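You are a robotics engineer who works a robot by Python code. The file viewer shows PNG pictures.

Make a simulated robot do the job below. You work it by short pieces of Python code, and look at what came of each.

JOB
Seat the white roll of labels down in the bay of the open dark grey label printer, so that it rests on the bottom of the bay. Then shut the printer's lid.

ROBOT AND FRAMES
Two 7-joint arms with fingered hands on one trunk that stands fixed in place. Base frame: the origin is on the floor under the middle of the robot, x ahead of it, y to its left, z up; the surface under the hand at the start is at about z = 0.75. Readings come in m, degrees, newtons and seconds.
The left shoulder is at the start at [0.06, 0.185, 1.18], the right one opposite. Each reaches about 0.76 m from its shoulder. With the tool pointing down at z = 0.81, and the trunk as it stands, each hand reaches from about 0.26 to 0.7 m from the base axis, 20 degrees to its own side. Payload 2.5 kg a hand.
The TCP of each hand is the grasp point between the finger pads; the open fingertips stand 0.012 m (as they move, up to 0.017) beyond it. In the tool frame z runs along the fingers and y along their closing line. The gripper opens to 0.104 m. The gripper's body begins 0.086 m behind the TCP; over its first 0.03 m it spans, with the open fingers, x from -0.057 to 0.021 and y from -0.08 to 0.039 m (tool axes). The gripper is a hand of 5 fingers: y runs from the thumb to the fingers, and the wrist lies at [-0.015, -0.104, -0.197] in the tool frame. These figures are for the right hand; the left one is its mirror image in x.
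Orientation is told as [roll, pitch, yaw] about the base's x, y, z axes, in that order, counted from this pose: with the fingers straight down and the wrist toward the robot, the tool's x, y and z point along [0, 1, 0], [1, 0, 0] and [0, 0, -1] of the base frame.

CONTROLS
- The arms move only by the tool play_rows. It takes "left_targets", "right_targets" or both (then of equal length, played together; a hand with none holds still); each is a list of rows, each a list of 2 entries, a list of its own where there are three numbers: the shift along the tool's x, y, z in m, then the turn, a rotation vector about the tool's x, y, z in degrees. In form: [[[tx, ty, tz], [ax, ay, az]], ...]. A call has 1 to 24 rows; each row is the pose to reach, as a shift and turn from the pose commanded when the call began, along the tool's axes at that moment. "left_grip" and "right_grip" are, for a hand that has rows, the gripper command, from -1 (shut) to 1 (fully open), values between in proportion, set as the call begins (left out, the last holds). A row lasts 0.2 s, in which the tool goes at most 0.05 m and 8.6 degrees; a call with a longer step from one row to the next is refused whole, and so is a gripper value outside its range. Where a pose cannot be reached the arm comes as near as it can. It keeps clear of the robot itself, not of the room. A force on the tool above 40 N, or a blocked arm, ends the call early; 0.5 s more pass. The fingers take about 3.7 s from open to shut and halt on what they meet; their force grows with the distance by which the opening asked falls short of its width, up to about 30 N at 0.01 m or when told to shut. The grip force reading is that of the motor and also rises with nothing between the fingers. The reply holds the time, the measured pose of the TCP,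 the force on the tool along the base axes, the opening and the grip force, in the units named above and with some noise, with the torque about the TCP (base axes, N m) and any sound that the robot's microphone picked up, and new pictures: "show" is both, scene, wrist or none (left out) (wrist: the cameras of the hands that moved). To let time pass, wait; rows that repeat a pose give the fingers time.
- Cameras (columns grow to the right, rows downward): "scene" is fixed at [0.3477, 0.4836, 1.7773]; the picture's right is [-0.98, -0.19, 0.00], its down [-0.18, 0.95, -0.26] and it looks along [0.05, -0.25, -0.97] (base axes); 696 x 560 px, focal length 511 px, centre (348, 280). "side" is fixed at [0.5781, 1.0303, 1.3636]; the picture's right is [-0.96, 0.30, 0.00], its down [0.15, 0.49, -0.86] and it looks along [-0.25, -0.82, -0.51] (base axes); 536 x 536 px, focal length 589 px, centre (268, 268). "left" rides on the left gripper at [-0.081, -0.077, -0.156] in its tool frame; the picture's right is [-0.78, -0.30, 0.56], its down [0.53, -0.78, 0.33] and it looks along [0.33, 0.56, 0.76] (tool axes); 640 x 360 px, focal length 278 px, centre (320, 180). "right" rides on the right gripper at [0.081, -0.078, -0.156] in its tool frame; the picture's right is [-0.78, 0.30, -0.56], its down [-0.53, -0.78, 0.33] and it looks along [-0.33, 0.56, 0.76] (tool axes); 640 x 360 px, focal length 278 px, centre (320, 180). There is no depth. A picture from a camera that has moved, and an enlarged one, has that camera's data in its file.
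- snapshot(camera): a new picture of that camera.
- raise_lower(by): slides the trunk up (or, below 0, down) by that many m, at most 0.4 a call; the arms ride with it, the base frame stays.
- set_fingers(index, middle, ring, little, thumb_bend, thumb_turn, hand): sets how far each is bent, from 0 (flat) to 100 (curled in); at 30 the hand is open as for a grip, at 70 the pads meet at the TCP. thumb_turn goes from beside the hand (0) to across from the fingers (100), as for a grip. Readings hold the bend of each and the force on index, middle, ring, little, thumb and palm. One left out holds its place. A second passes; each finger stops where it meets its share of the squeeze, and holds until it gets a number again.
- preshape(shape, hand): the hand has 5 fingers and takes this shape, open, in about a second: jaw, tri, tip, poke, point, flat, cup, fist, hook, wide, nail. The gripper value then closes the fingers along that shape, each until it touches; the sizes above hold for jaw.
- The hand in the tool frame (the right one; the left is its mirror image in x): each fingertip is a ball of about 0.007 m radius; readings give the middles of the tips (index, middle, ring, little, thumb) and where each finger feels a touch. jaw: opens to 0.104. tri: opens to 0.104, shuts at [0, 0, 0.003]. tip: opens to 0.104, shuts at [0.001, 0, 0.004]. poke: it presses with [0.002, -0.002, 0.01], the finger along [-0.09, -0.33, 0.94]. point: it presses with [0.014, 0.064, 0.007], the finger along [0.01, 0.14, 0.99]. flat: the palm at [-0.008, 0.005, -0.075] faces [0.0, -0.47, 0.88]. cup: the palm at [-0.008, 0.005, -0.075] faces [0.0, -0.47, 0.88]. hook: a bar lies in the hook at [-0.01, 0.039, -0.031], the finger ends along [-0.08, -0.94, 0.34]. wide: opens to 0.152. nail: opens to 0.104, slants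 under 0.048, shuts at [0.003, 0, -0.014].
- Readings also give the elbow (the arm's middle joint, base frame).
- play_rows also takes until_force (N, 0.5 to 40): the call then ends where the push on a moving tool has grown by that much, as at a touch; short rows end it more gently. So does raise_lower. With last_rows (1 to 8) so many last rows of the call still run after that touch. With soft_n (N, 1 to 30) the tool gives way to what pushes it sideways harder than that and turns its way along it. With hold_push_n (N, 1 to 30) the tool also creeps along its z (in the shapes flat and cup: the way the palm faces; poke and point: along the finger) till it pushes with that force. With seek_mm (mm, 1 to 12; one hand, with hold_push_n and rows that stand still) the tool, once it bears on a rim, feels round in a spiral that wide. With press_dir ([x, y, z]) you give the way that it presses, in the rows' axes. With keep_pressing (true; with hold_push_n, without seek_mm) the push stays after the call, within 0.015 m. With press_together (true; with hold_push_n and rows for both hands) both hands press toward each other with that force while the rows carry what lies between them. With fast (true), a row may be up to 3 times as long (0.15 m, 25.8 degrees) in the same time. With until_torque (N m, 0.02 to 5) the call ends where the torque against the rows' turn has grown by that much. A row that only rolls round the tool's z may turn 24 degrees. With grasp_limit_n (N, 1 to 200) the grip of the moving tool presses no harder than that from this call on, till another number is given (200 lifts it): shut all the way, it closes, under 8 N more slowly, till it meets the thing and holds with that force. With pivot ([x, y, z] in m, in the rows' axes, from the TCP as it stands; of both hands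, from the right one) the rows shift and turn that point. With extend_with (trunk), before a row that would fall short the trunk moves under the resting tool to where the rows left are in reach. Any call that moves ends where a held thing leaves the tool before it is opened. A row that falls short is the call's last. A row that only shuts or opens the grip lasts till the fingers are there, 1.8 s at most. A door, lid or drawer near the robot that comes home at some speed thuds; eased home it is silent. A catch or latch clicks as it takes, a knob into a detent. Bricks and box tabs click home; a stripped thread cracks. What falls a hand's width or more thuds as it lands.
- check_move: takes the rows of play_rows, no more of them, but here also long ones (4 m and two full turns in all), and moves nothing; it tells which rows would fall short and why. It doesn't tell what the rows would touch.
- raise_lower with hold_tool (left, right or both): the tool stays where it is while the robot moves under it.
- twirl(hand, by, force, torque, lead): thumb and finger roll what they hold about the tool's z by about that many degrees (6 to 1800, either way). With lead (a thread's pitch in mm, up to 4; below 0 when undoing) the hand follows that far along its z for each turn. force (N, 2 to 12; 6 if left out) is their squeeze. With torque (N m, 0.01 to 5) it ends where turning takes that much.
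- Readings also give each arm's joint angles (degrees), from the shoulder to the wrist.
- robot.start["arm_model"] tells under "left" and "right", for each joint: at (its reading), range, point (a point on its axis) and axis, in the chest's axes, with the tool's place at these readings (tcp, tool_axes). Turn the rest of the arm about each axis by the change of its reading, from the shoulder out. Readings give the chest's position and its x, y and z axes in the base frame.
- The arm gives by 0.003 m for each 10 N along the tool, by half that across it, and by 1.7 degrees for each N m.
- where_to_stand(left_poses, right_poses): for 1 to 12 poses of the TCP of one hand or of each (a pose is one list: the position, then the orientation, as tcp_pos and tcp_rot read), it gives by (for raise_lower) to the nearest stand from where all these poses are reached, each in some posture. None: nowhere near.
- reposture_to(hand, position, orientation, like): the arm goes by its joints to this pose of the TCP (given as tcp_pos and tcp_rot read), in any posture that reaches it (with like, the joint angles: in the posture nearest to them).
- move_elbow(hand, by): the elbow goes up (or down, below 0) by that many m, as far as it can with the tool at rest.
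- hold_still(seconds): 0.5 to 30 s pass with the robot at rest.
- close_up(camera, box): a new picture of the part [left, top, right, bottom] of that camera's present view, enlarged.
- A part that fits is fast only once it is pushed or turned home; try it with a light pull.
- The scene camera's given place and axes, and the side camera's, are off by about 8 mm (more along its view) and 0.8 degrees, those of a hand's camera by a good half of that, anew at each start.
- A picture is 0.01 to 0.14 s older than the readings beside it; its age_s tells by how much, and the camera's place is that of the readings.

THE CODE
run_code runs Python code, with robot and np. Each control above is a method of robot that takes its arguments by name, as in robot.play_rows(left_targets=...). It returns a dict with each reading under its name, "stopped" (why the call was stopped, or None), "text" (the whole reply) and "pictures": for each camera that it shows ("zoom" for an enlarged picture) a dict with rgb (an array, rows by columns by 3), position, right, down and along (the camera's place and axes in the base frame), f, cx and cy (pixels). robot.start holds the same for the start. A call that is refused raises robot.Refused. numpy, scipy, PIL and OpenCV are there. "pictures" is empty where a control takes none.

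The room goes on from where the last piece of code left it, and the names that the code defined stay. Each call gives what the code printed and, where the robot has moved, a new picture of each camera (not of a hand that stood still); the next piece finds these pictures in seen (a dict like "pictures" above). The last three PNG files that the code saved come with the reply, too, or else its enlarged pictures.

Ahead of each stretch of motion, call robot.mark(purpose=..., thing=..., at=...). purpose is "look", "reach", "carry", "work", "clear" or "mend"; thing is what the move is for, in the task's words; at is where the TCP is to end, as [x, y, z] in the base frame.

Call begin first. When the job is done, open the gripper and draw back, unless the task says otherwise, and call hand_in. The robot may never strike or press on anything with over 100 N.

Request:
begin()

```text
The code runs in /workdir/runs/start0.
time_s: 0.0
left_tcp_pos: [0.2658, 0.3886, 1.0606]
left_tcp_rot: [0.0, 0.0, 0.0]
left_ft_force: [0.2, 0.8, 0.4]
left_torque: [0.01, 0.0, 0.01]
left_gripper_width: 0.1035
left_gripper_force: 0.0
left_shape: jaw
left_bend: [30.0, 30.0, 30.0, 30.0, 30.0, 97.0]
left_finger forces: [0.0, 0.0, 0.1, 0.1, 0.1, 0.1]
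left_fingertips: [[-0.0054, 0.0581, 0.0031], [0.0108, 0.0591, 0.004], [0.0273, 0.0597, -0.0003], [0.0432, 0.0569, -0.0184], [0.0009, -0.0585, 0.0018]]
left_joint angles: [-18.0, 53.5, 71.1, 131.6, 81.3, -110.7, 6.9]
left_elbow: [0.022, 0.4124, 1.0399]
right_tcp_pos: [0.5062, 0.0254, 1.1605]
right_tcp_rot: [0.0, -0.1, 0.0]
right_ft_force: [1.2, -0.3, 0.3]
right_torque: [0.01, 0.02, -0.03]
right_gripper_width: 0.1035
right_gripper_force: 0.0
right_shape: jaw
right_bend: [30.0, 30.0, 30.0, 30.0, 30.0, 97.0]
right_finger forces: [0.1, 0.0, 0.0, 0.0, 0.1, 0.1]
right_fingertips: [[0.0056, 0.0581, 0.0028], [-0.0102, 0.0591, 0.0039], [-0.0276, 0.0593, 0.0002], [-0.0439, 0.0575, -0.0188], [-0.0003, -0.0589, 0.0024]]
right_joint angles: [87.8, -0.4, -45.4, 79.7, 37.3, -115.2, 50.8]
right_elbow: [0.3281, -0.1684, 1.185]
trunk travel left (down, up): [-0.575, 0.365]
chest position: [0.0003, 0.0005, 1.1802]
chest axes: [[1.0, 0.0, 0.0], [0.0, 1.0, 0.0], [0.0, 0.0, 1.0]]
at 0 s; pictures: scene, right, left, side
```

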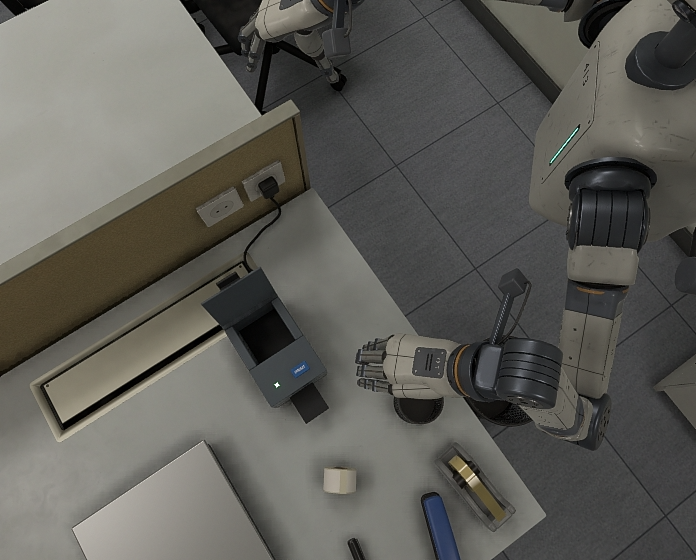

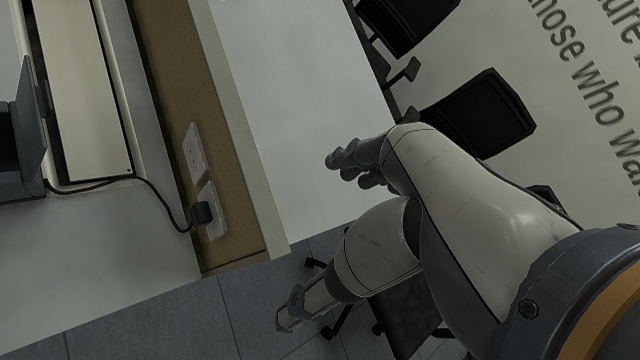

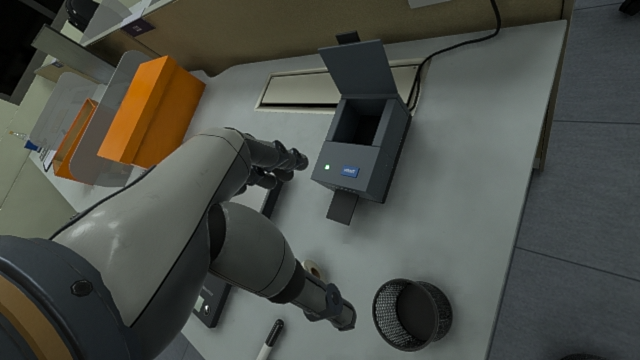

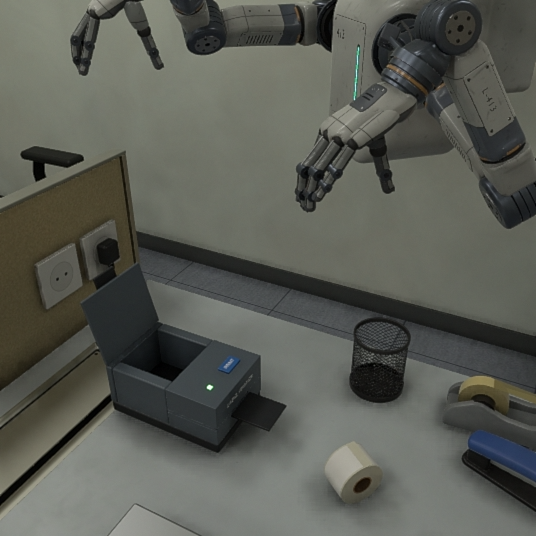

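```python
from PIL import Image
import json
def save(p,name):
    Image.fromarray(np.asarray(p['rgb']).astype(np.uint8)).save(name)
S=robot.start
print(S.keys())
for k,p in S['pictures'].items():
    print(k,{a:(np.round(b,4).tolist() if a!='rgb' else b.shape) for a,b in p.items()})
z1=robot.close_up(camera='scene',box=[190,250,350,430])['pictures']['zoom']; save(z1,'z1.png')
z2=robot.close_up(camera='side',box=[70,250,300,470])['pictures']['zoom']; save(z2,'z2.png')
z3=robot.close_up(camera='left',box=[280,20,460,240])['pictures']['zoom']; save(z3,'z3.png')
for p in (z1,z2,z3): print({a:(np.round(b,4).tolist() if a!='rgb' else b.shape) for a,b in p.items()})
print(S['arm_model'])
```

```text
dict_keys(['stopped', 'text', 'time_s', 'left_tcp_pos', 'left_tcp_rot', 'left_ft_force', 'left_torque', 'left_gripper_width', 'left_gripper_force', 'left_shape', 'left_bend', 'left_finger forces', 'left_fingertips', 'left_joint angles', 'left_elbow', 'right_tcp_pos', 'right_tcp_rot', 'right_ft_force', 'right_torque', 'right_gripper_width', 'right_gripper_force', 'right_shape', 'right_bend', 'right_finger forces', 'right_fingertips', 'right_joint angles', 'right_elbow', 'trunk travel left (down, up)', 'chest position', 'chest axes', 'pictures', 'arm_model'])
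scene {'position': [0.3477, 0.4836, 1.7773], 'right': [-0.9816, -0.1909, 0.0], 'down': [-0.1846, 0.949, -0.2556], 'along': [0.0488, -0.2509, -0.9668], 'f': 510.8, 'cx': 348.0, 'cy': 280.0, 'age_s': 0.02, 'rgb': (560, 696, 3)}
right {'position': [0.429, 0.1072, 1.3171], 'right': [0.2951, -0.777, 0.556], 'down': [-0.7769, -0.5339, -0.3338], 'along': [0.5562, -0.3334, -0.7612], 'f': 278.4, 'cx': 320.0, 'cy': 180.0, 'age_s': 0.024, 'rgb': (360, 640, 3)}
left {'position': [0.1899, 0.3076, 1.2165], 'right': [-0.2961, -0.7757, -0.5574], 'down': [-0.7774, 0.5348, -0.3312], 'along': [0.555, 0.3353, -0.7613], 'f': 278.4, 'cx': 320.0, 'cy': 180.0, 'age_s': 0.046, 'rgb': (360, 640, 3)}
side {'position': [0.5781, 1.0303, 1.3636], 'right': [-0.9554, 0.2955, 0.0], 'down': [0.1513, 0.4892, -0.8589], 'along': [-0.2538, -0.8206, -0.5121], 'f': 588.9, 'cx': 268.0, 'cy': 268.0, 'age_s': 0.03, 'rgb': (536, 536, 3)}
{'position': [0.3477, 0.4836, 1.7773], 'right': [-0.9816, -0.1909, 0.0], 'down': [-0.1846, 0.949, -0.2556], 'along': [0.0488, -0.2509, -0.9668], 'f': 1589.2, 'cx': 590.7, 'cy': 93.3, 'age_s': 0.02, 'rgb': (560, 696, 3)}
{'position': [0.5781, 1.0303, 1.3636], 'right': [-0.9554, 0.2955, 0.0], 'down': [0.1513, 0.4892, -0.8589], 'along': [-0.2538, -0.8206, -0.5121], 'f': 1372.5, 'cx': 461.4, 'cy': 53.6, 'age_s': 0.03, 'rgb': (536, 536, 3)}
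{'position': [0.1899, 0.3076, 1.2165], 'right': [-0.2961, -0.7757, -0.5574], 'down': [-0.7774, 0.5348, -0.3312], 'along': [0.555, 0.3353, -0.7613], 'f': 455.5, 'cx': 238.2, 'cy': 261.8, 'age_s': 0.046, 'rgb': (360, 640, 3)}
{'left': {'at': [-18.01, 53.48, 71.06, 131.63, 81.26, -110.72, 6.95], 'range': [[-66.0, 170.0], [-23.0, 147.0], [-147.0, 147.0], [2.0, 144.0], [-164.0, 164.0], [-115.0, 115.0], [-172.0, 172.0]], 'point': [[0.06, 0.1262, 0.0], [0.06, 0.185, 0.0], [0.0451, 0.2501, -0.0458], [0.0212, 0.4132, -0.1404], [0.0696, 0.4233, -0.0706], [0.1631, 0.4033, 0.0782], [0.1962, 0.4033, 0.0343]], 'axis': [[0.0, -1.0, 0.0], [0.951, 0.0, -0.3092], [0.184, -0.8036, 0.566], [0.8189, -0.1931, -0.5405], [-0.5286, 0.1131, -0.8413], [-0.0966, -0.9927, -0.0727], [-0.6018, 0.0, 0.7986]], 'slides': [False, False, False, False, False, False, False], 'tcp': [0.2675, 0.3883, -0.1191], 'tool_axes': [[0.0, 1.0, -0.0001], [1.0, 0.0, 0.0], [0.0, -0.0001, -1.0]]}, 'right': {'at': [87.76, -0.37, -45.36, 79.7, 37.29, -115.17, 50.79], 'range': [[-66.0, 170.0], [-23.0, 147.0], [-147.0, 147.0], [2.0, 144.0], [-164.0, 164.0], [-115.0, 115.0], [-172.0, 172.0]], 'point': [[0.06, -0.1262, 0.0], [0.06, -0.185, 0.0], [0.1409, -0.1845, -0.0032], [0.3302, -0.169, 0.0035], [0.3666, -0.1131, 0.0571], [0.4021, 0.0108, 0.1781], [0.4352, 0.0108, 0.1341]], 'axis': [[0.0, -1.0, 0.0], [-0.039, 0.0, -0.9992], [0.9992, 0.0064, -0.039], [0.0323, -0.7026, 0.7108], [0.2012, 0.7012, 0.684], [0.6188, -0.6323, 0.4662], [0.6017, 0.0, -0.7987]], 'slides': [False, False, False, False, False, False, False], 'tcp': [0.5066, 0.0258, -0.0192], 'tool_axes': [[0.0001, 1.0, 0.0], [1.0, -0.0001, -0.0001], [-0.0001, 0.0, -1.0]]}}
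at 0 s; pictures: z1.png, z2.png, z3.png
```

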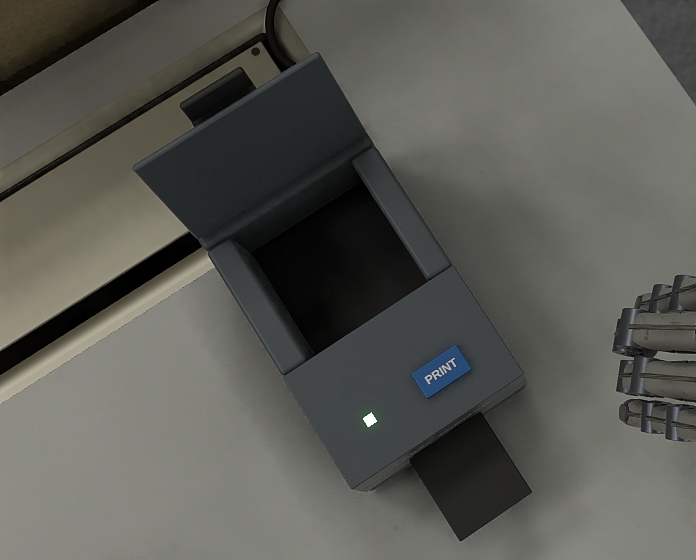

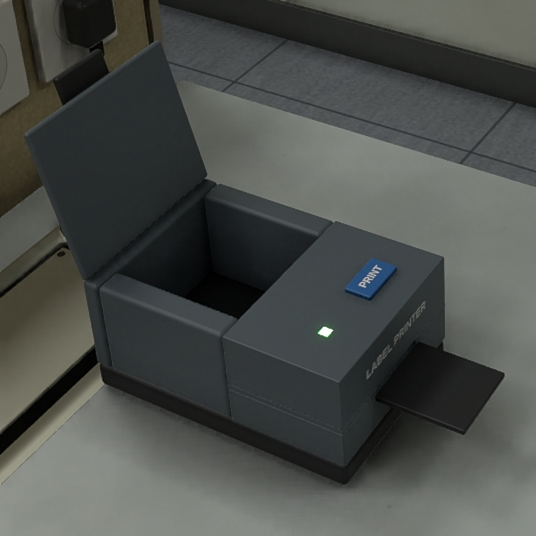

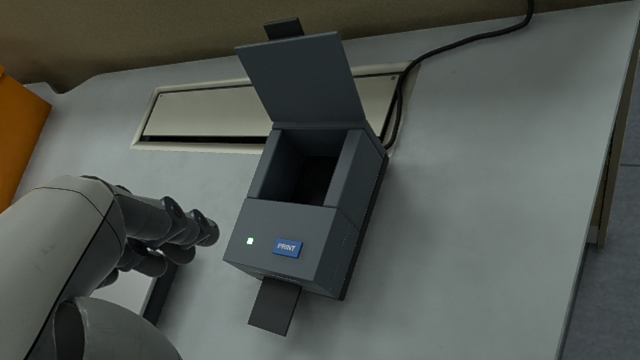

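```python
z4=robot.close_up(camera='scene',box=[290,440,390,520])['pictures']['zoom']; save(z4,'z4.png')
z5=robot.close_up(camera='side',box=[305,425,400,520])['pictures']['zoom']; save(z5,'z5.png')
z6=robot.close_up(camera='right',box=[0,30,200,230])['pictures']['zoom']; save(z6,'z6.png')
for p in (z4,z5,z6): print({a:(np.round(b,4).tolist() if a!='rgb' else b.shape) for a,b in p.items()})
```

```text
{'position': [0.3477, 0.4836, 1.7773], 'right': [-0.9816, -0.1909, 0.0], 'down': [-0.1846, 0.949, -0.2556], 'along': [0.0488, -0.2509, -0.9668], 'f': 3555.2, 'cx': 403.7, 'cy': -1112.0, 'age_s': 0.02, 'rgb': (560, 696, 3)}
{'position': [0.5781, 1.0303, 1.3636], 'right': [-0.9554, 0.2955, 0.0], 'down': [0.1513, 0.4892, -0.8589], 'along': [-0.2538, -0.8206, -0.5121], 'f': 3322.8, 'cx': -208.8, 'cy': -885.8, 'age_s': 0.03, 'rgb': (536, 536, 3)}
{'position': [0.429, 0.1072, 1.3171], 'right': [0.2951, -0.777, 0.556], 'down': [-0.7769, -0.5339, -0.3338], 'along': [0.5562, -0.3334, -0.7612], 'f': 501.1, 'cx': 576.0, 'cy': 270.0, 'age_s': 0.024, 'rgb': (360, 640, 3)}
at 0 s; pictures: z4.png, z5.png, z6.png
```

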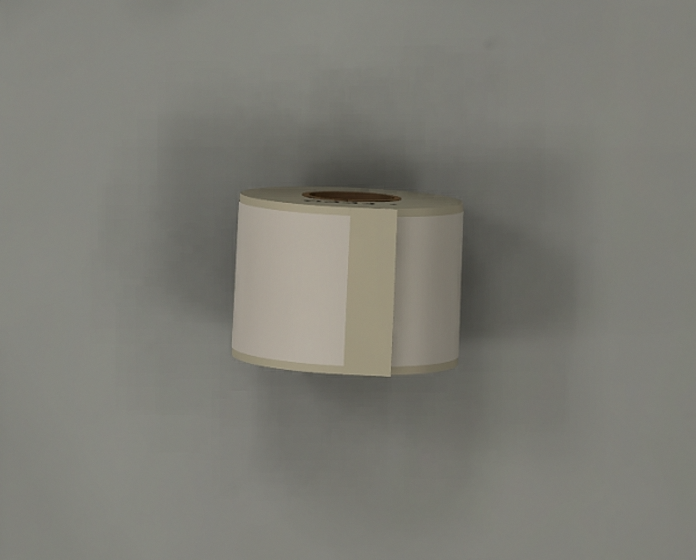

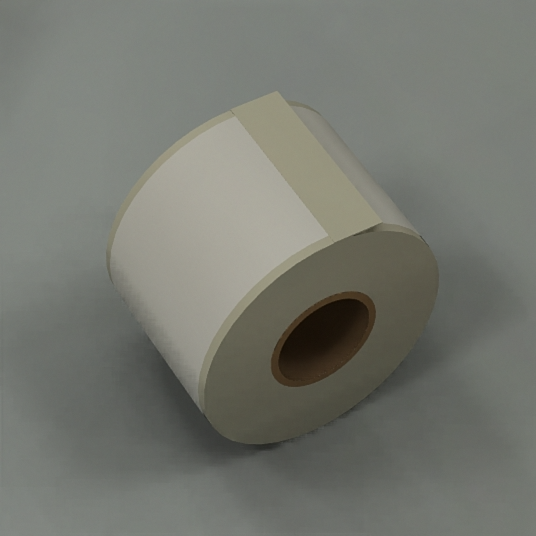

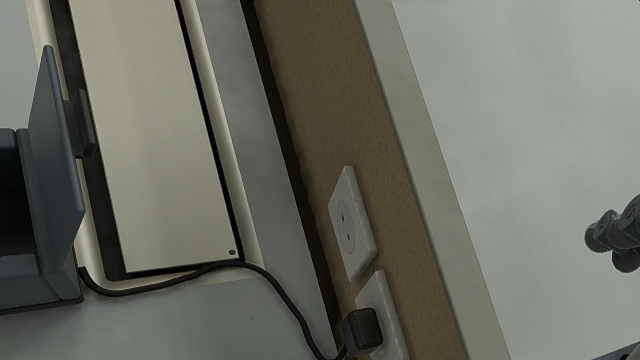

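```python
def ray(p,u,v):
    d=np.array(p['along'])+np.array(p['right'])*(u-p['cx'])/p['f']+np.array(p['down'])*(v-p['cy'])/p['f']
    return np.array(p['position']),d/np.linalg.norm(d)
def tri(obs):
    A=np.zeros((3,3));b=np.zeros(3)
    for p,u,v in obs:
        o,d=ray(p,u,v);M=np.eye(3)-np.outer(d,d);A+=M;b+=M@o
    X=np.linalg.solve(A,b)
    res=[np.linalg.norm(np.cross(X-ray(p,u,v)[0],ray(p,u,v)[1])) for p,u,v in obs]
    return X,np.round(res,4)
def proj(p,X):
    d=np.array(X)-np.array(p['position'])
    z=d@np.array(p['along'])
    return np.stack([p['cx']+p['f']*(d@np.array(p['right']))/z,p['cy']+p['f']*(d@np.array(p['down']))/z],-1)
def onz(p,u,v,z):
    o,d=ray(p,u,v);return o+d*(z-o[2])/d[2]
P={'A':[(z1,352,488),(z2,340,381),(z3,224,259)],
'B':[(z1,524,374),(z2,443,257),(z3,311,282)],
'C':[(z1,284,376),(z2,224,337),(z3,246,198)],
'D':[(z1,453,265),(z2,336,222),(z3,337,208)],
'E':[(z1,135,167),(z2,26,134),(z3,235,47),(z6,47,46)],
'F':[(z1,319,53),(z2,160,42),(z3,338,32),(z6,83,210)],
'LED':[(z1,370,420),(z2,326,331),(z3,250,241)],
'PR':[(z1,442,371),(z2,371,278),(z3,287,247)],
'T1':[(z1,461,541),(z2,465,432),(z3,248,324)],
'T2':[(z1,532,492),(z2,504,373),(z3,285,336)],
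'tab1':[(z1,181,104),(z2,54,79),(z3,264,25)],
'tab2':[(z1,241,67),(z2,101,47),(z3,298,17)],
'rollc1':[(z4,397,209),(z5,277,91)],
'rollc2':[(z4,390,377),(z5,382,223)],
}
for k,o in P.items():
    X,r=tri(o);X2,r2=tri(o[:2]);print(k,np.round(X,4),r,np.round(X2,4),r2)
```

```text
A [0.4827 0.4934 0.8355] [0.0035 0.0027 0.0026] [0.4826 0.4964 0.8401] [0.0019 0.0019]
B [0.3991 0.4121 0.8367] [0.0025 0.0013 0.0017] [0.4    0.4142 0.8402] [0.0009 0.0009]
C [0.5366 0.4397 0.8353] [0.0028 0.0024 0.002 ] [0.5363 0.4421 0.8383] [0.002 0.002]
D [0.4536 0.3567 0.8353] [0.0028 0.002  0.0021] [0.4537 0.3596 0.8384] [0.0016 0.0016]
E [0.6244 0.3482 0.9295] [0.0041 0.0017 0.0037 0.0061] [0.6237 0.3527 0.9338] [0.0012 0.0012]
F [0.5414 0.2648 0.9279] [0.0049 0.0025 0.0027 0.0056] [0.5408 0.271  0.9332] [0.0014 0.0014]
LED [0.4812 0.4547 0.8373] [0.0029 0.0021 0.002 ] [0.4813 0.4572 0.8409] [0.0016 0.0016]
PR [0.4464 0.4193 0.8384] [0.0028 0.0019 0.002 ] [0.4466 0.4219 0.8418] [0.0014 0.0014]
T1 [0.418  0.5116 0.7956] [0.0033 0.0025 0.0024] [0.4183 0.5144 0.8003] [0.0018 0.0018]
T2 [0.3824 0.4755 0.796 ] [0.0034 0.0021 0.0026] [0.3832 0.4786 0.8011] [0.0013 0.0013]
tab1 [0.6052 0.3144 0.9432] [0.0017 0.0012 0.001 ] [0.605  0.3159 0.9446] [0.0011 0.0011]
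tab2 [0.5771 0.2873 0.9446] [0.003  0.0021 0.0021] [0.5769 0.2903 0.9469] [0.0019 0.0019]
rollc1 [0.33   0.5766 0.8169] [0.0016 0.0016] [0.33   0.5766 0.8169] [0.0016 0.0016]
rollc2 [0.3242 0.616  0.8172] [0.0015 0.0015] [0.3242 0.616  0.8172] [0.0015 0.0015]
at 0 s; pictures: none, as the robot has not moved
```

```python
from scipy.spatial.transform import Rotation as Rot
from PIL import ImageDraw
R0=np.array([[0,1,0],[1,0,0],[0,0,-1]],float).T
def Rof(rpy): return Rot.from_euler('xyz',rpy,degrees=True).as_matrix()@R0
def rpyof(R): return Rot.from_matrix(R@R0.T).as_euler('xyz',degrees=True)
def tips(r,h):
    return np.array(r[h+'_tcp_pos'])+np.array(r[h+'_fingertips'])@Rof(r[h+'_tcp_rot']).T
def draw(p,pts,name,rad=3,lines=()):
    im=Image.fromarray(np.asarray(p['rgb']).astype(np.uint8));d=ImageDraw.Draw(im)
    for X in pts:
        u,v=proj(p,X);d.ellipse([u-rad,v-rad,u+rad,v+rad],outline=(255,0,0))
    for L in lines:
        d.line([tuple(x) for x in proj(p,np.array(L))],fill=(0,255,0))
    im.save(name)
h1=robot.close_up(camera='side',box=[55,0,175,120])['pictures']['zoom']; draw(h1,tips(S,'right'),'h1.png')
h2=robot.close_up(camera='side',box=[280,90,410,220])['pictures']['zoom']; draw(h2,tips(S,'left'),'h2.png')
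h3=robot.close_up(camera='scene',box=[230,0,360,105])['pictures']['zoom']; draw(h3,tips(S,'right'),'h3.png')
print(proj(h1,tips(S,'right')),proj(h2,tips(S,'left')),proj(h3,tips(S,'right')))
```

```text
[[152.51333871 307.3944346 ]
 [148.06048516 301.40583596]
 [143.76205241 280.84429168]
 [138.81594596 217.36147281]
 [481.53903623 282.52045529]] [[117.19788585 436.58046565]
 [132.73596762 460.38625306]
 [151.18455944 469.37989456]
 [182.87999652 432.88862806]
 [466.48602303 396.63222744]] [[155.14329173 320.93362387]
 [166.06324937 273.36245704]
 [178.2759675  209.31495518]
 [187.90393958 107.3044501 ]
 [591.86626901 374.18702597]]
at 0 s; pictures: h1.png, h2.png, h3.png
```

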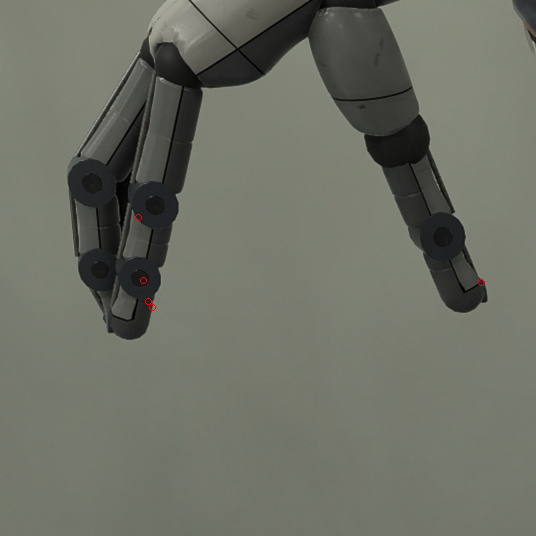

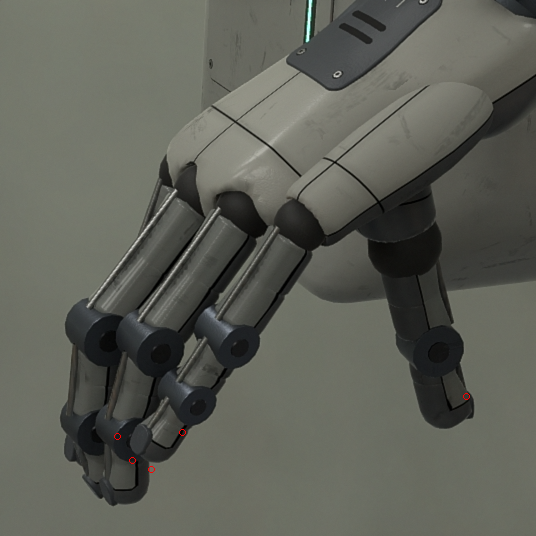

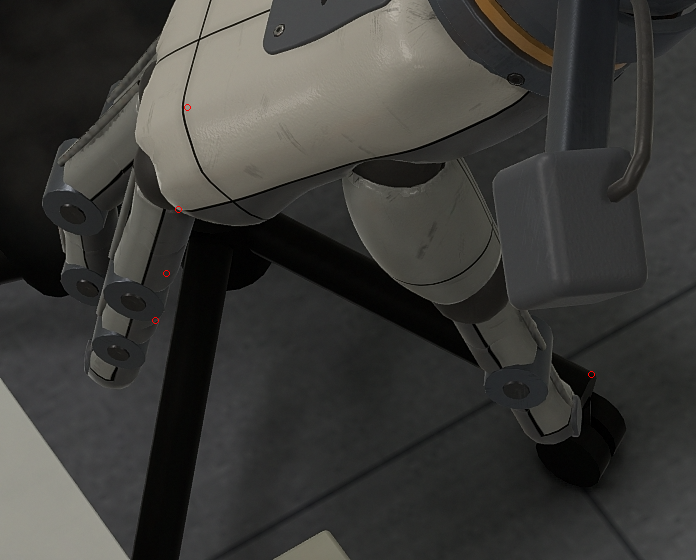

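```python
h4=robot.close_up(camera='left',box=[230,130,430,350])['pictures']['zoom']; draw(h4,tips(S,'left'),'h4.png')
h5=robot.close_up(camera='right',box=[230,130,430,350])['pictures']['zoom']; draw(h5,tips(S,'right'),'h5.png')
h6=robot.close_up(camera='left',box=[300,85,420,230])['pictures']['zoom']; 
Image.fromarray(h6['rgb']).resize((1280,720),Image.LANCZOS).point(lambda v:255*(v/255)**0.6).save('h6.png')
print(proj(h4,tips(S,'left')),proj(h5,tips(S,'right')))
```

```text
[[283.59917623  58.93906247]
 [259.43037659  76.0010809 ]
 [229.4856594   89.7962157 ]
 [181.41362679  99.85926881]
 [359.30039828 320.89890677]] [[325.28683117  58.68579043]
 [348.49120039  75.34868724]
 [378.63120045  90.97575864]
 [428.65833178  99.1720477 ]
 [248.28423676 319.28256448]]
at 0 s; pictures: h4.png, h5.png, h6.png
```

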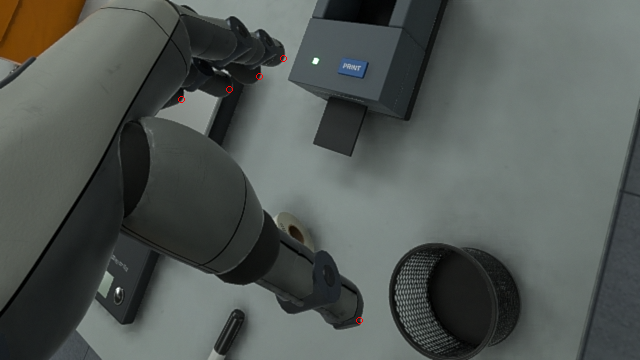

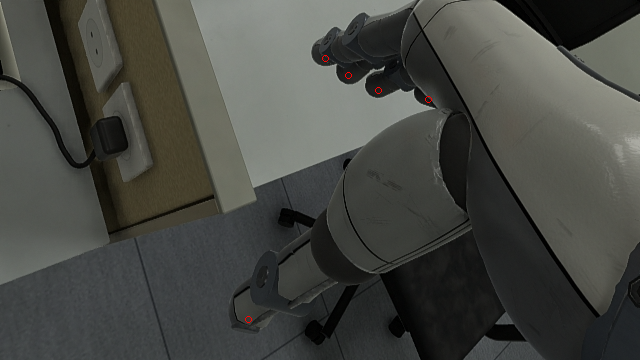

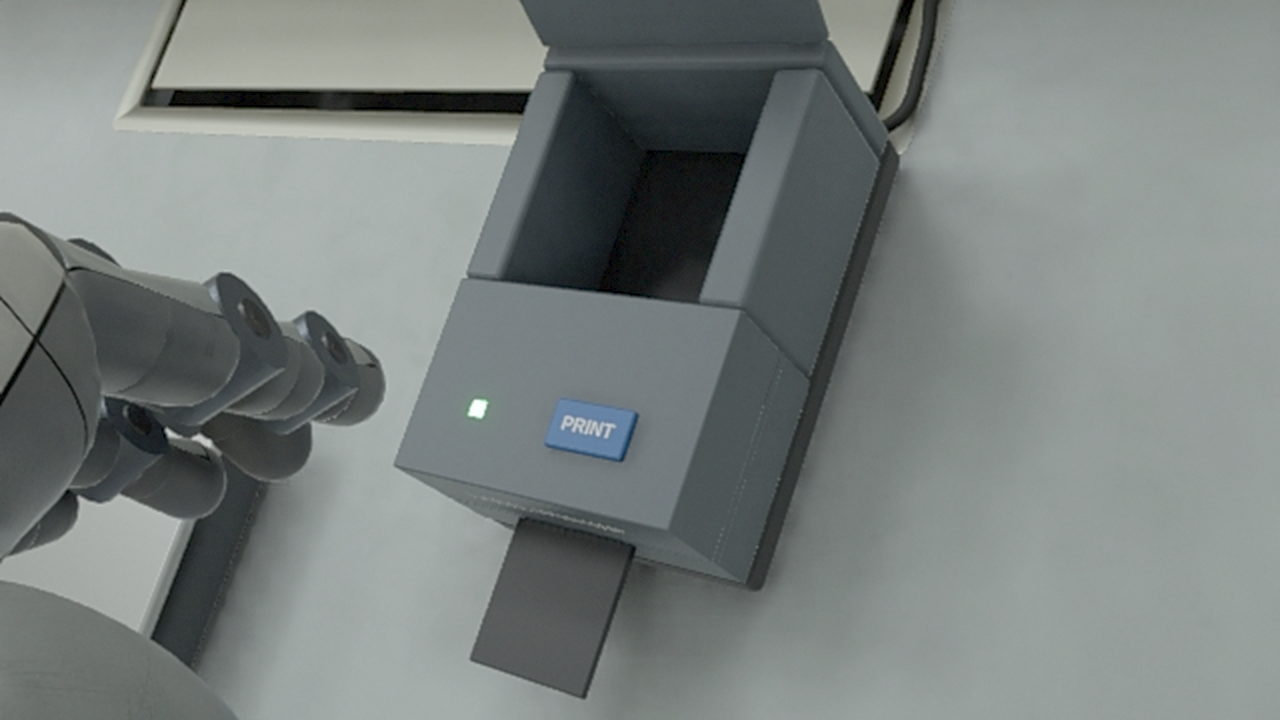

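```python
from scipy.optimize import least_squares
SP=S['pictures']
for p,c in [(z1,'scene'),(z2,'side'),(z3,'left'),(z4,'scene'),(z5,'side'),(z6,'right'),(h1,'side'),(h2,'side'),(h3,'scene'),(h4,'left'),(h5,'right'),(h6,'left')]+[(SP[k],k) for k in SP]: p['cam']=c
cams=['scene','side','left','right']
CAL={c:np.zeros(6) for c in cams}
def cor(p,cal=None,cam=None):
    x=(cal or CAL)[cam or p['cam']]
    M=np.array([p['right'],p['down'],p['along']]).T
    M2=M@Rot.from_rotvec(x[3:]).as_matrix()
    q=dict(p);q['position']=np.array(p['position'])+M@x[:3];q['right'],q['down'],q['along']=M2.T
    return q
tl,tr=tips(S,'left'),tips(S,'right')
known=[(h1,130,320,tr[0]),(h1,462,293,tr[4]),(h2,445,404,tl[4]),(h2,126,481,tl[2]),(h2,161,440,tl[3]),(h3,112,362,tr[0]),(h3,550,417,tr[4]),
(h4,272,52,tl[0]),(h4,248,70,tl[1]),(h4,219,83,tl[2]),(h4,341,306,tl[4]),(h5,325,53,tr[0]),(h5,349,70,tr[1]),(h5,379,84,tr[2]),(h5,252,308,tr[4])]
for k,(u,v) in dict(A=(395,465),B=(668,529),C=(463,279),D=(742,310),LED=(478,408),T1=(471,658),T2=(584,697)).items(): P[k][2]=(h6,u/2,v/2)
P['screw']=[(z1,256,51),(z6,232,252),(z3,393,77)]
P['deskc']=[(SP['scene'],312,188),(SP['left'],566,20),(SP['right'],201,279)]
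def ba(P,known):
    keys=list(P)
    def res(x):
        cal={c:x[6*i:6*i+6] for i,c in enumerate(cams)};r=[]
        for c in cams:
            s=1 if c in('scene','side') else .55
            r+=list(cal[c][:3]/(s*np.array([.006,.006,.01])))+list(cal[c][3:]/(s*np.radians(.6)))
        for p,u,v,X in known:
            q=cor(p,cal);d=np.linalg.norm(X-q['position'])
            r+=list((proj(q,X)-[u,v])/q['f']*d/.001)
        for j,k in enumerate(keys):
            X=x[24+3*j:27+3*j]
            for p,u,v in P[k]:
                r+=list((proj(cor(p,cal),X)-[u,v])/max(1.2,p['f']/1000))
        return np.array(r)
    x0=np.concatenate([np.zeros(24)]+[tri(P[k])[0] for k in keys])
    s=least_squares(res,x0,loss='soft_l1',x_scale=0.01)
    for i,c in enumerate(cams): CAL[c]=s.x[6*i:6*i+6];print(c,np.round(CAL[c][:3],4),np.round(np.degrees(CAL[c][3:]),2))
    print('rms',np.sqrt(np.mean(s.fun**2)),np.abs(s.fun).max())
    return {k:s.x[24+3*j:27+3*j] for j,k in enumerate(keys)}
X=ba(P,known)
for k in X: print(k,np.round(X[k],4))
def T(*obs): return tri([(cor(p),u,v) for p,u,v in obs])
print('bay bottom corner',T((z1,251,252),(h6,323.5,75.5)))
print('base front LED',T((z1,368,490),(z2,345,484)))
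```

```text
scene [ 0.0066 -0.0002 -0.0082] [ 0.52  0.44 -0.05]
side [ 0.0047 -0.0023 -0.0003] [0.04 0.08 0.29]
left [ 0.0047  0.0019 -0.0079] [-0.31  0.43  0.17]
right [-0.0001  0.0027 -0.003 ] [-0.06 -0.15  0.05]
rms 0.5290465384349194 2.0904883440023836
A [0.4739 0.4866 0.8325]
B [0.3898 0.4032 0.8326]
C [0.5284 0.4321 0.832 ]
D [0.4444 0.3481 0.8318]
E [0.6167 0.3425 0.9306]
F [0.5334 0.259  0.9295]
LED [0.4726 0.4468 0.8336]
PR [0.4373 0.4113 0.835 ]
T1 [0.4088 0.5044 0.7913]
T2 [0.3727 0.468  0.7918]
tab1 [0.5979 0.3055 0.9415]
tab2 [0.5692 0.2785 0.9429]
rollc1 [0.3186 0.5682 0.8075]
rollc2 [0.3128 0.6082 0.8075]
screw [0.6157 0.2182 0.7508]
deskc [0.5035 0.0112 0.7488]
bay bottom corner (array([0.58043563, 0.35579595, 0.76967964]), array([0.0004, 0.0004]))
base front LED (array([0.47502816, 0.48625851, 0.75260805]), array([0.0003, 0.0003]))
at 0 s; pictures: none, as the robot has not moved
```

```python
w=(X['A']-X['B']+X['C']-X['D']+X['E']-X['F']);w[2]=0;w/=np.linalg.norm(w)
ez=np.array([0,0,1.]);f=np.cross(ez,w)
O=(X['C']+X['D'])/2;O[2]=0
PF=np.array([w,f,ez]).T
toP=lambda x:(np.array(x)-O)@PF
frP=lambda x:O+np.array(x)@PF.T
print(w,f,O,np.degrees(np.arctan2(w[1],w[0])))
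for k in X: print(k,np.round(toP(X[k]),4))
def zoom(cam,box,name,g=0.55,s=1.5):
    p=robot.close_up(camera=cam,box=box)['pictures']['zoom'];p['cam']=cam
    im=Image.fromarray(p['rgb']);im=im.resize((int(im.width*s),int(im.height*s)),Image.LANCZOS).point(lambda v:255*(v/255)**g)
    q=dict(p);q['rgb']=np.array(im)
    for k in('f','cx','cy'):q[k]=p[k]*s
    im.save(name);return q
b1=zoom('scene',[195,260,325,380],'b1.png')
b2=zoom('side',[90,300,230,440],'b2.png')
b3=zoom('right',[0,45,90,215],'b3.png',s=2)
```

```text
[0.70775349 0.70645948 0.        ] [-0.70645948  0.70775349  0.        ] [0.4863888  0.39013915 0.        ] 44.94757428251563
A [0.0594 0.0771 0.8325]
B [-0.0592  0.0775  0.8326]
C [0.0594 0.     0.832 ]
D [-0.0594 -0.      0.8318]
E [ 0.0586 -0.1257  0.9306]
F [-0.0594 -0.126   0.9295]
LED [0.0303 0.0498 0.8336]
PR [-0.0198  0.0497  0.835 ]
T1 [0.0258 0.1357 0.7913]
T2 [-0.0255  0.1354  0.7918]
tab1 [ 0.0191 -0.1386  0.9415]
tab2 [-0.0203 -0.1375  0.9429]
rollc1 [0.007  0.2445 0.8075]
rollc2 [0.0312 0.277  0.8075]
screw [-0.03   -0.2131  0.7508]
deskc [-0.2556 -0.2803  0.7488]
at 0 s; pictures: b1.png, b2.png, b3.png
```

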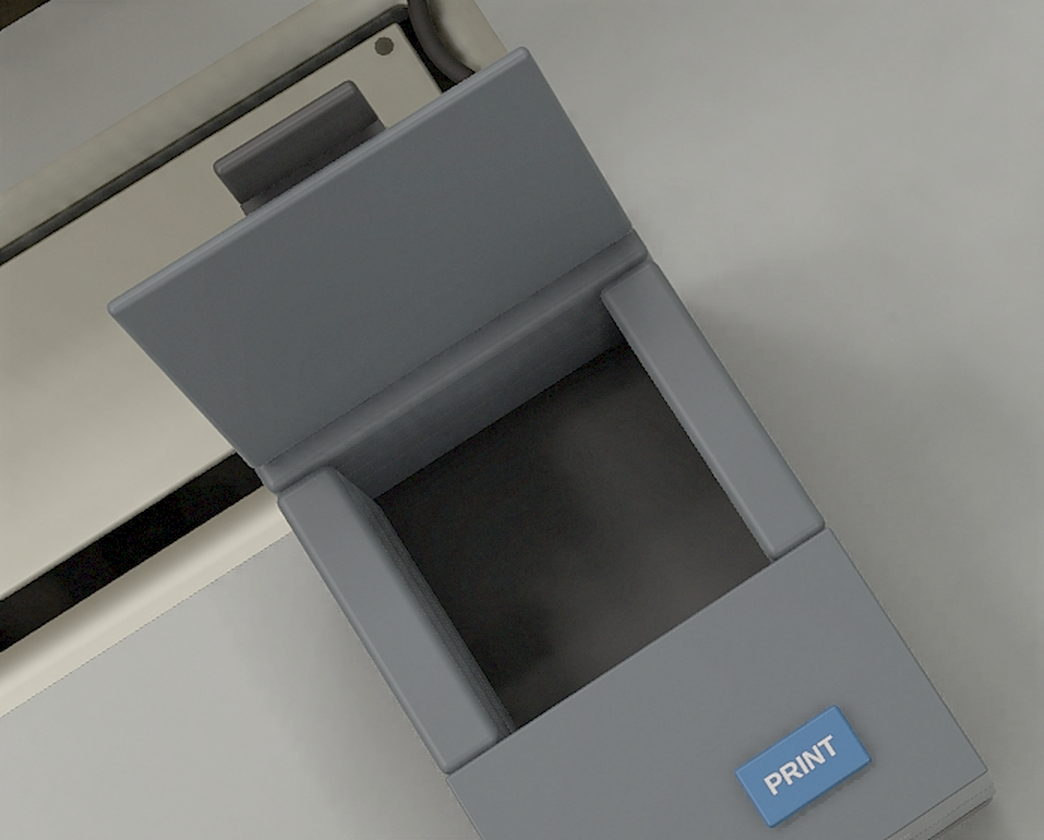

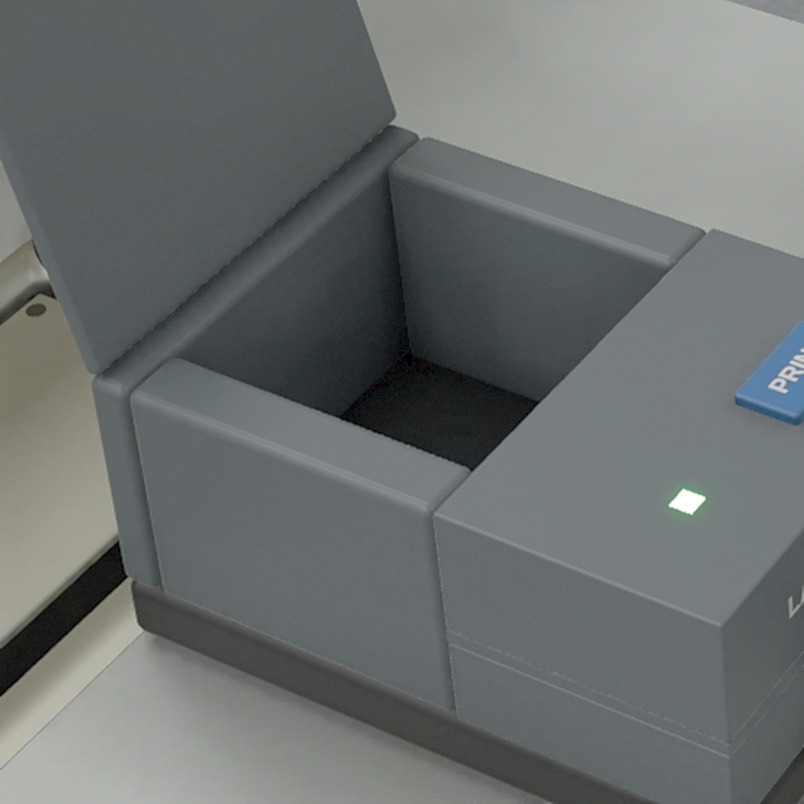

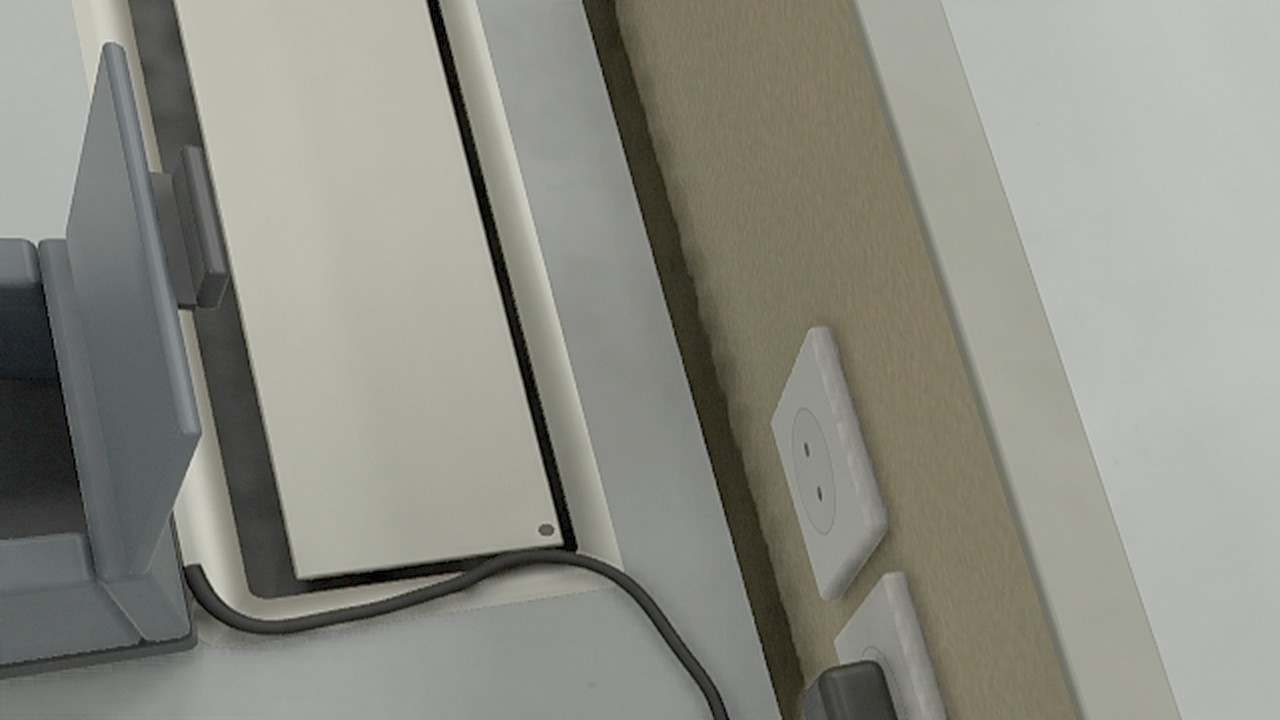

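```python
def TP(n,*o):
    x,r=T(*o);print(n,np.round(toP(x),4),np.round(x,4),r);return x
TP('rear in PRINT',(b1,600,293),(b2,391,172),(b3,80,533))
TP('front in PRINT',(b1,772,559),(b2,672,263))
TP('rear in LED',(b1,336,467),(b2,181,357),(h6,286,35.5))
TP('front in LED',(b1,501,737),(b2,470,470))
TP('bottom rear PRINT',(b1,627,341),(b2,411,352))
TP('bottom rear LED',(b1,376,498),(h6,323.5,75.5))
TP('hinge LED',(b1,256,467),(b2,95,375))
TP('hinge PRINT',(b1,634,230),(b2,394,123))
TP('tab tip LED',(b1,214,166),(b3,192,148))
TP('tab tip PR',(b1,351,82),(b3,219,277))
TP('tab tip PR back',(b1,350,80),(b3,228,275))
TP('tab root PR',(b1,379,120),(b3,197,305))
TP('lid corner PR',(b1,525,48),(b3,192,436))
TP('partition top',(SP['scene'],299,111),(SP['side'],124,153),(SP['right'],269,260))
print('partition along',np.round(toP(onz(cor(SP['scene']),0,283,0.98)),3))
# roll
TP('roll face+ centre',(z4,345,358),(z5,323,339))
TP('pen cup top',(SP['side'],381,335),(h4,443,305))
c4,c5=cor(z4),cor(z5)
def rollpts(c,a,r,h,n=60):
    ax=np.array([np.cos(a),np.sin(a),0]);s=np.cross(ax,ez);t=np.linspace(0,2*np.pi,n)
    return [c+sg*h/2*ax+r*(np.outer(np.cos(t),s)+np.outer(np.sin(t),ez)) for sg in(-1,1)]
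from scipy.spatial import cKDTree
obs=[(c4,0,[(240,196),(270,189),(350,187),(420,194),(463,205),(300,204)]),(c4,1,[(232,356),(270,369),(320,374),(430,373),(458,364)]),
(c5,1,[(205,400),(220,342),(260,290),(320,250),(400,232),(438,270),(425,325),(380,388),(310,433),(255,444),(215,428)]),(c5,0,[(107,260),(125,197),(170,145),(215,116)])]
def rr(x):
    C=rollpts(x[:3],x[3],x[4],x[5],3000);r=[]
    for p,i,uv in obs: r+=list(cKDTree(proj(p,C[i])).query(uv)[0])
    return r
s=least_squares(rr,[.324,.589,.778,np.radians(98),.028,.04],x_scale=[.01,.01,.01,.3,.01,.01],diff_step=1e-4)
print(np.round(s.x,4),np.degrees(s.x[3]),np.round(s.fun,1));RX=s.x
draw(c4,[],'a.png',lines=rollpts(RX[:3],*RX[3:]));draw(c5,[],'b.png',lines=rollpts(RX[:3],*RX[3:]))
q=zoom('left',[285,245,345,295],'c.png');draw(cor(q),[],'c.png',lines=rollpts(RX[:3],*RX[3:]))
```

```text
rear in PRINT [-0.0426 -0.0891  0.8312] [0.5192 0.297  0.8312] [0.0002 0.0001 0.0002]
front in PRINT [-0.0423 -0.0012  0.8329] [0.4573 0.3594 0.8329] [0.0001 0.0001]
rear in LED [ 0.0424 -0.0882  0.8328] [0.5788 0.3577 0.8328] [0.0011 0.0007 0.0011]
front in LED [ 0.0426 -0.002   0.8311] [0.518  0.4188 0.8311] [0.0006 0.0006]
bottom rear PRINT [-0.042  -0.0893  0.7707] [0.5198 0.2973 0.7707] [0.0001 0.0001]
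bottom rear LED [ 0.0418 -0.0901  0.7705] [0.5796 0.3559 0.7705] [0.0002 0.0002]
hinge LED [ 0.0595 -0.0996  0.8344] [0.5989 0.3617 0.8344] [0.0006 0.0006]
hinge PRINT [-0.0592 -0.0995  0.8326] [0.5147 0.2779 0.8326] [0.0008 0.0008]
tab tip LED [ 0.0191 -0.1383  0.9415] [0.5976 0.3057 0.9415] [0.0005 0.0005]
tab tip PR [-0.0195 -0.1383  0.9408] [0.5703 0.2785 0.9408] [0.0006 0.0006]
tab tip PR back [-0.0192 -0.1396  0.9404] [0.5714 0.2778 0.9404] [0.0001 0.0001]
tab root PR [-0.0197 -0.1317  0.9262] [0.5655 0.283  0.9262] [0.0001 0.0001]
lid corner PR [-0.0596 -0.126   0.93  ] [0.5332 0.2589 0.93  ] [0.0003 0.0003]
partition top [-0.2589 -0.3024  1.0061] [ 0.5168 -0.0068  1.0061] [0.0021 0.0015 0.0024]
partition along [ 0.307 -0.321  0.98 ]
roll face+ centre [0.0405 0.2697 0.7773] [0.3245 0.6096 0.7773] [0.0001 0.0001]
pen cup top [-0.1716  0.2192  0.8422] [0.2101 0.4241 0.8422] [0.0023 0.0023]
[0.3276 0.5901 0.7779 1.7196 0.0299 0.0402] 98.52584627182935 [1.3 1.3 1.  0.8 0.8 1.1 0.5 0.4 0.2 1.  0.6 1.3 0.6 1.8 0.7 0.6 1.1 1.3
 2.3 1.5 0.  0.7 1.  0.7 1.2 0.4]
at 0 s; pictures: a.png, b.png, c.png
```

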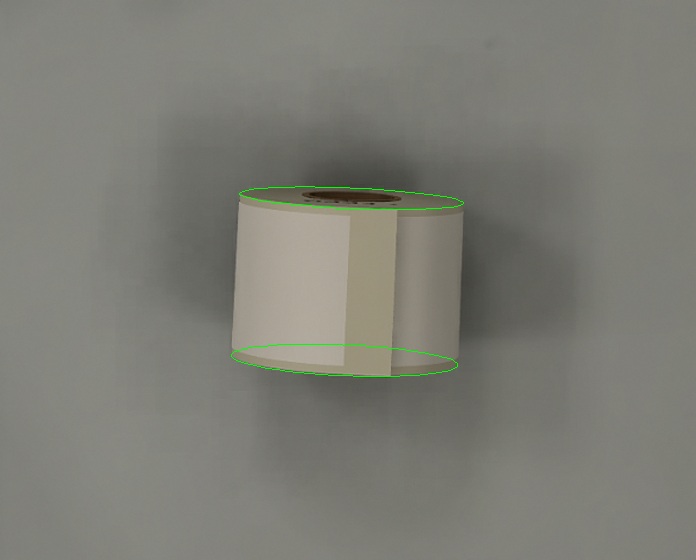

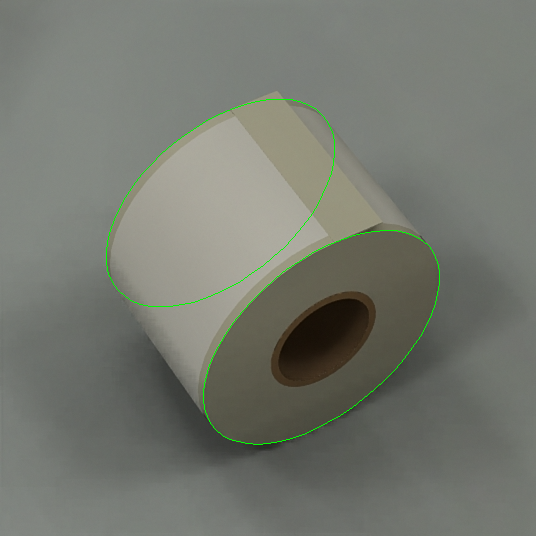

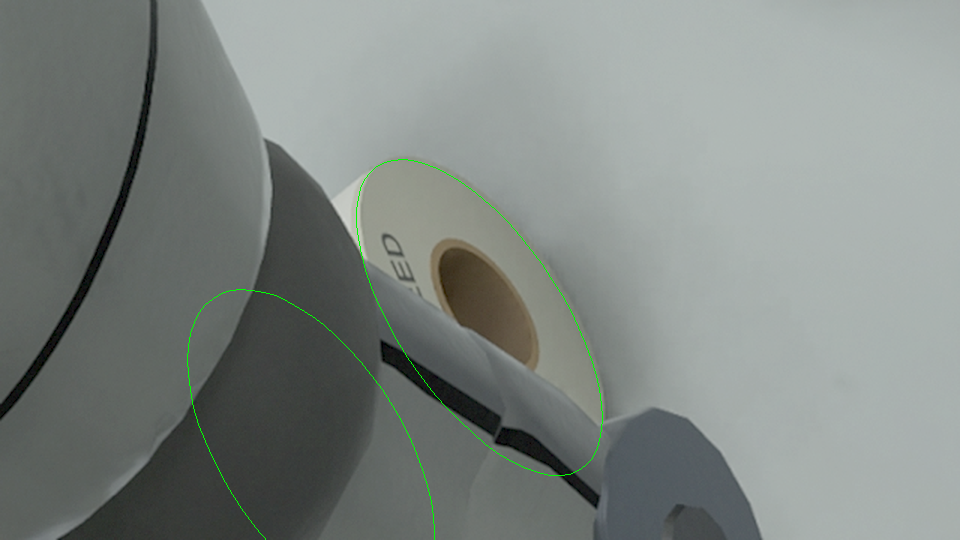

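```python
from scipy.spatial.transform import Slerp
from scipy.special import comb
CMD={'p':np.array(S['left_tcp_pos'],float),'R':Rof([0,0,0])}
def rows_of(poses):
    p0,Rc=CMD['p'],CMD['R']
    return [[(Rc.T@(p-p0)).tolist(),Rot.from_matrix(Rc.T@R).as_rotvec(degrees=True).tolist()] for p,R in poses]
def ease(n,a=0.25):
    t=(np.arange(n)+.5)/n;v=np.minimum(1,np.minimum(t,1-t)/a);return np.cumsum(v)/v.sum()
def path(ctrl,R1,n,rs=(0,1),a=0.25):
    C=np.array([CMD['p']]+[np.array(c,float) for c in ctrl]);m=len(C)-1
    u=np.linspace(0,1,400);B=sum(np.outer(comb(m,i)*u**i*(1-u)**(m-i),C[i]) for i in range(m+1))
    L=np.r_[0,np.cumsum(np.linalg.norm(np.diff(B,axis=0),axis=1))];L/=L[-1]
    sl=Slerp([0,1],Rot.from_matrix([CMD['R'],R1]))
    return [(np.array([np.interp(s,L,B[:,k]) for k in range(3)]),sl(np.clip((s-rs[0])/(rs[1]-rs[0]),0,1)).as_matrix()) for s in ease(n,a)]
def steps(ps):
    q=[(CMD['p'],CMD['R'])]+ps
    return max(np.linalg.norm(a[0]-b[0]) for a,b in zip(q,q[1:])),max(np.degrees(Rot.from_matrix(a[1].T@b[1]).magnitude()) for a,b in zip(q,q[1:]))
def show(r): print('\n'.join(l for l in r['text'].split('\n') if not l.startswith('right_') and not l.startswith('chest a')));print('stopped:',r['stopped'])
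def play(ps,**k):
    r=robot.play_rows(left_targets=rows_of(ps),**k)
    if r['stopped'] or 'soft_n' in k or 'hold_push_n' in k: CMD['p']=np.array(r['left_tcp_pos']);CMD['R']=Rof(r['left_tcp_rot'])
    else: CMD['p'],CMD['R']=ps[-1]
    show(r);return r
gv=lambda wd:2*wd/0.104-1
Rg=Rof([0,0,98.5]);G=np.array([RX[0],RX[1],0.802])-0.002*Rg[:,0]
ps=path([G+[0,-0.02,0.2],G+[0,0,0.055]],Rg,16)
print(steps(ps));print(robot.check_move(left_targets=rows_of(ps))['text'])
print(robot.where_to_stand(left_poses=[list(G)+[0,0,98.5],list(frP([0,-0.045,0.823]))+[0,0,45],list(frP([0,-0.137,0.94]))+[20,0,45],list(frP([0,0,0.848]))+[0,0,45]])['text'])
```

```text
(np.float64(0.026003693887916506), np.float64(8.208333333333359))
every row is in reach
left fingertips at the last pose, as now bent (base frame): [[0.329, 0.648, 0.855], [0.312, 0.647, 0.854], [0.295, 0.645, 0.858], [0.28, 0.64, 0.877], [0.34, 0.532, 0.856]]
by: -0.1
at 0 s; pictures: scene, side
```

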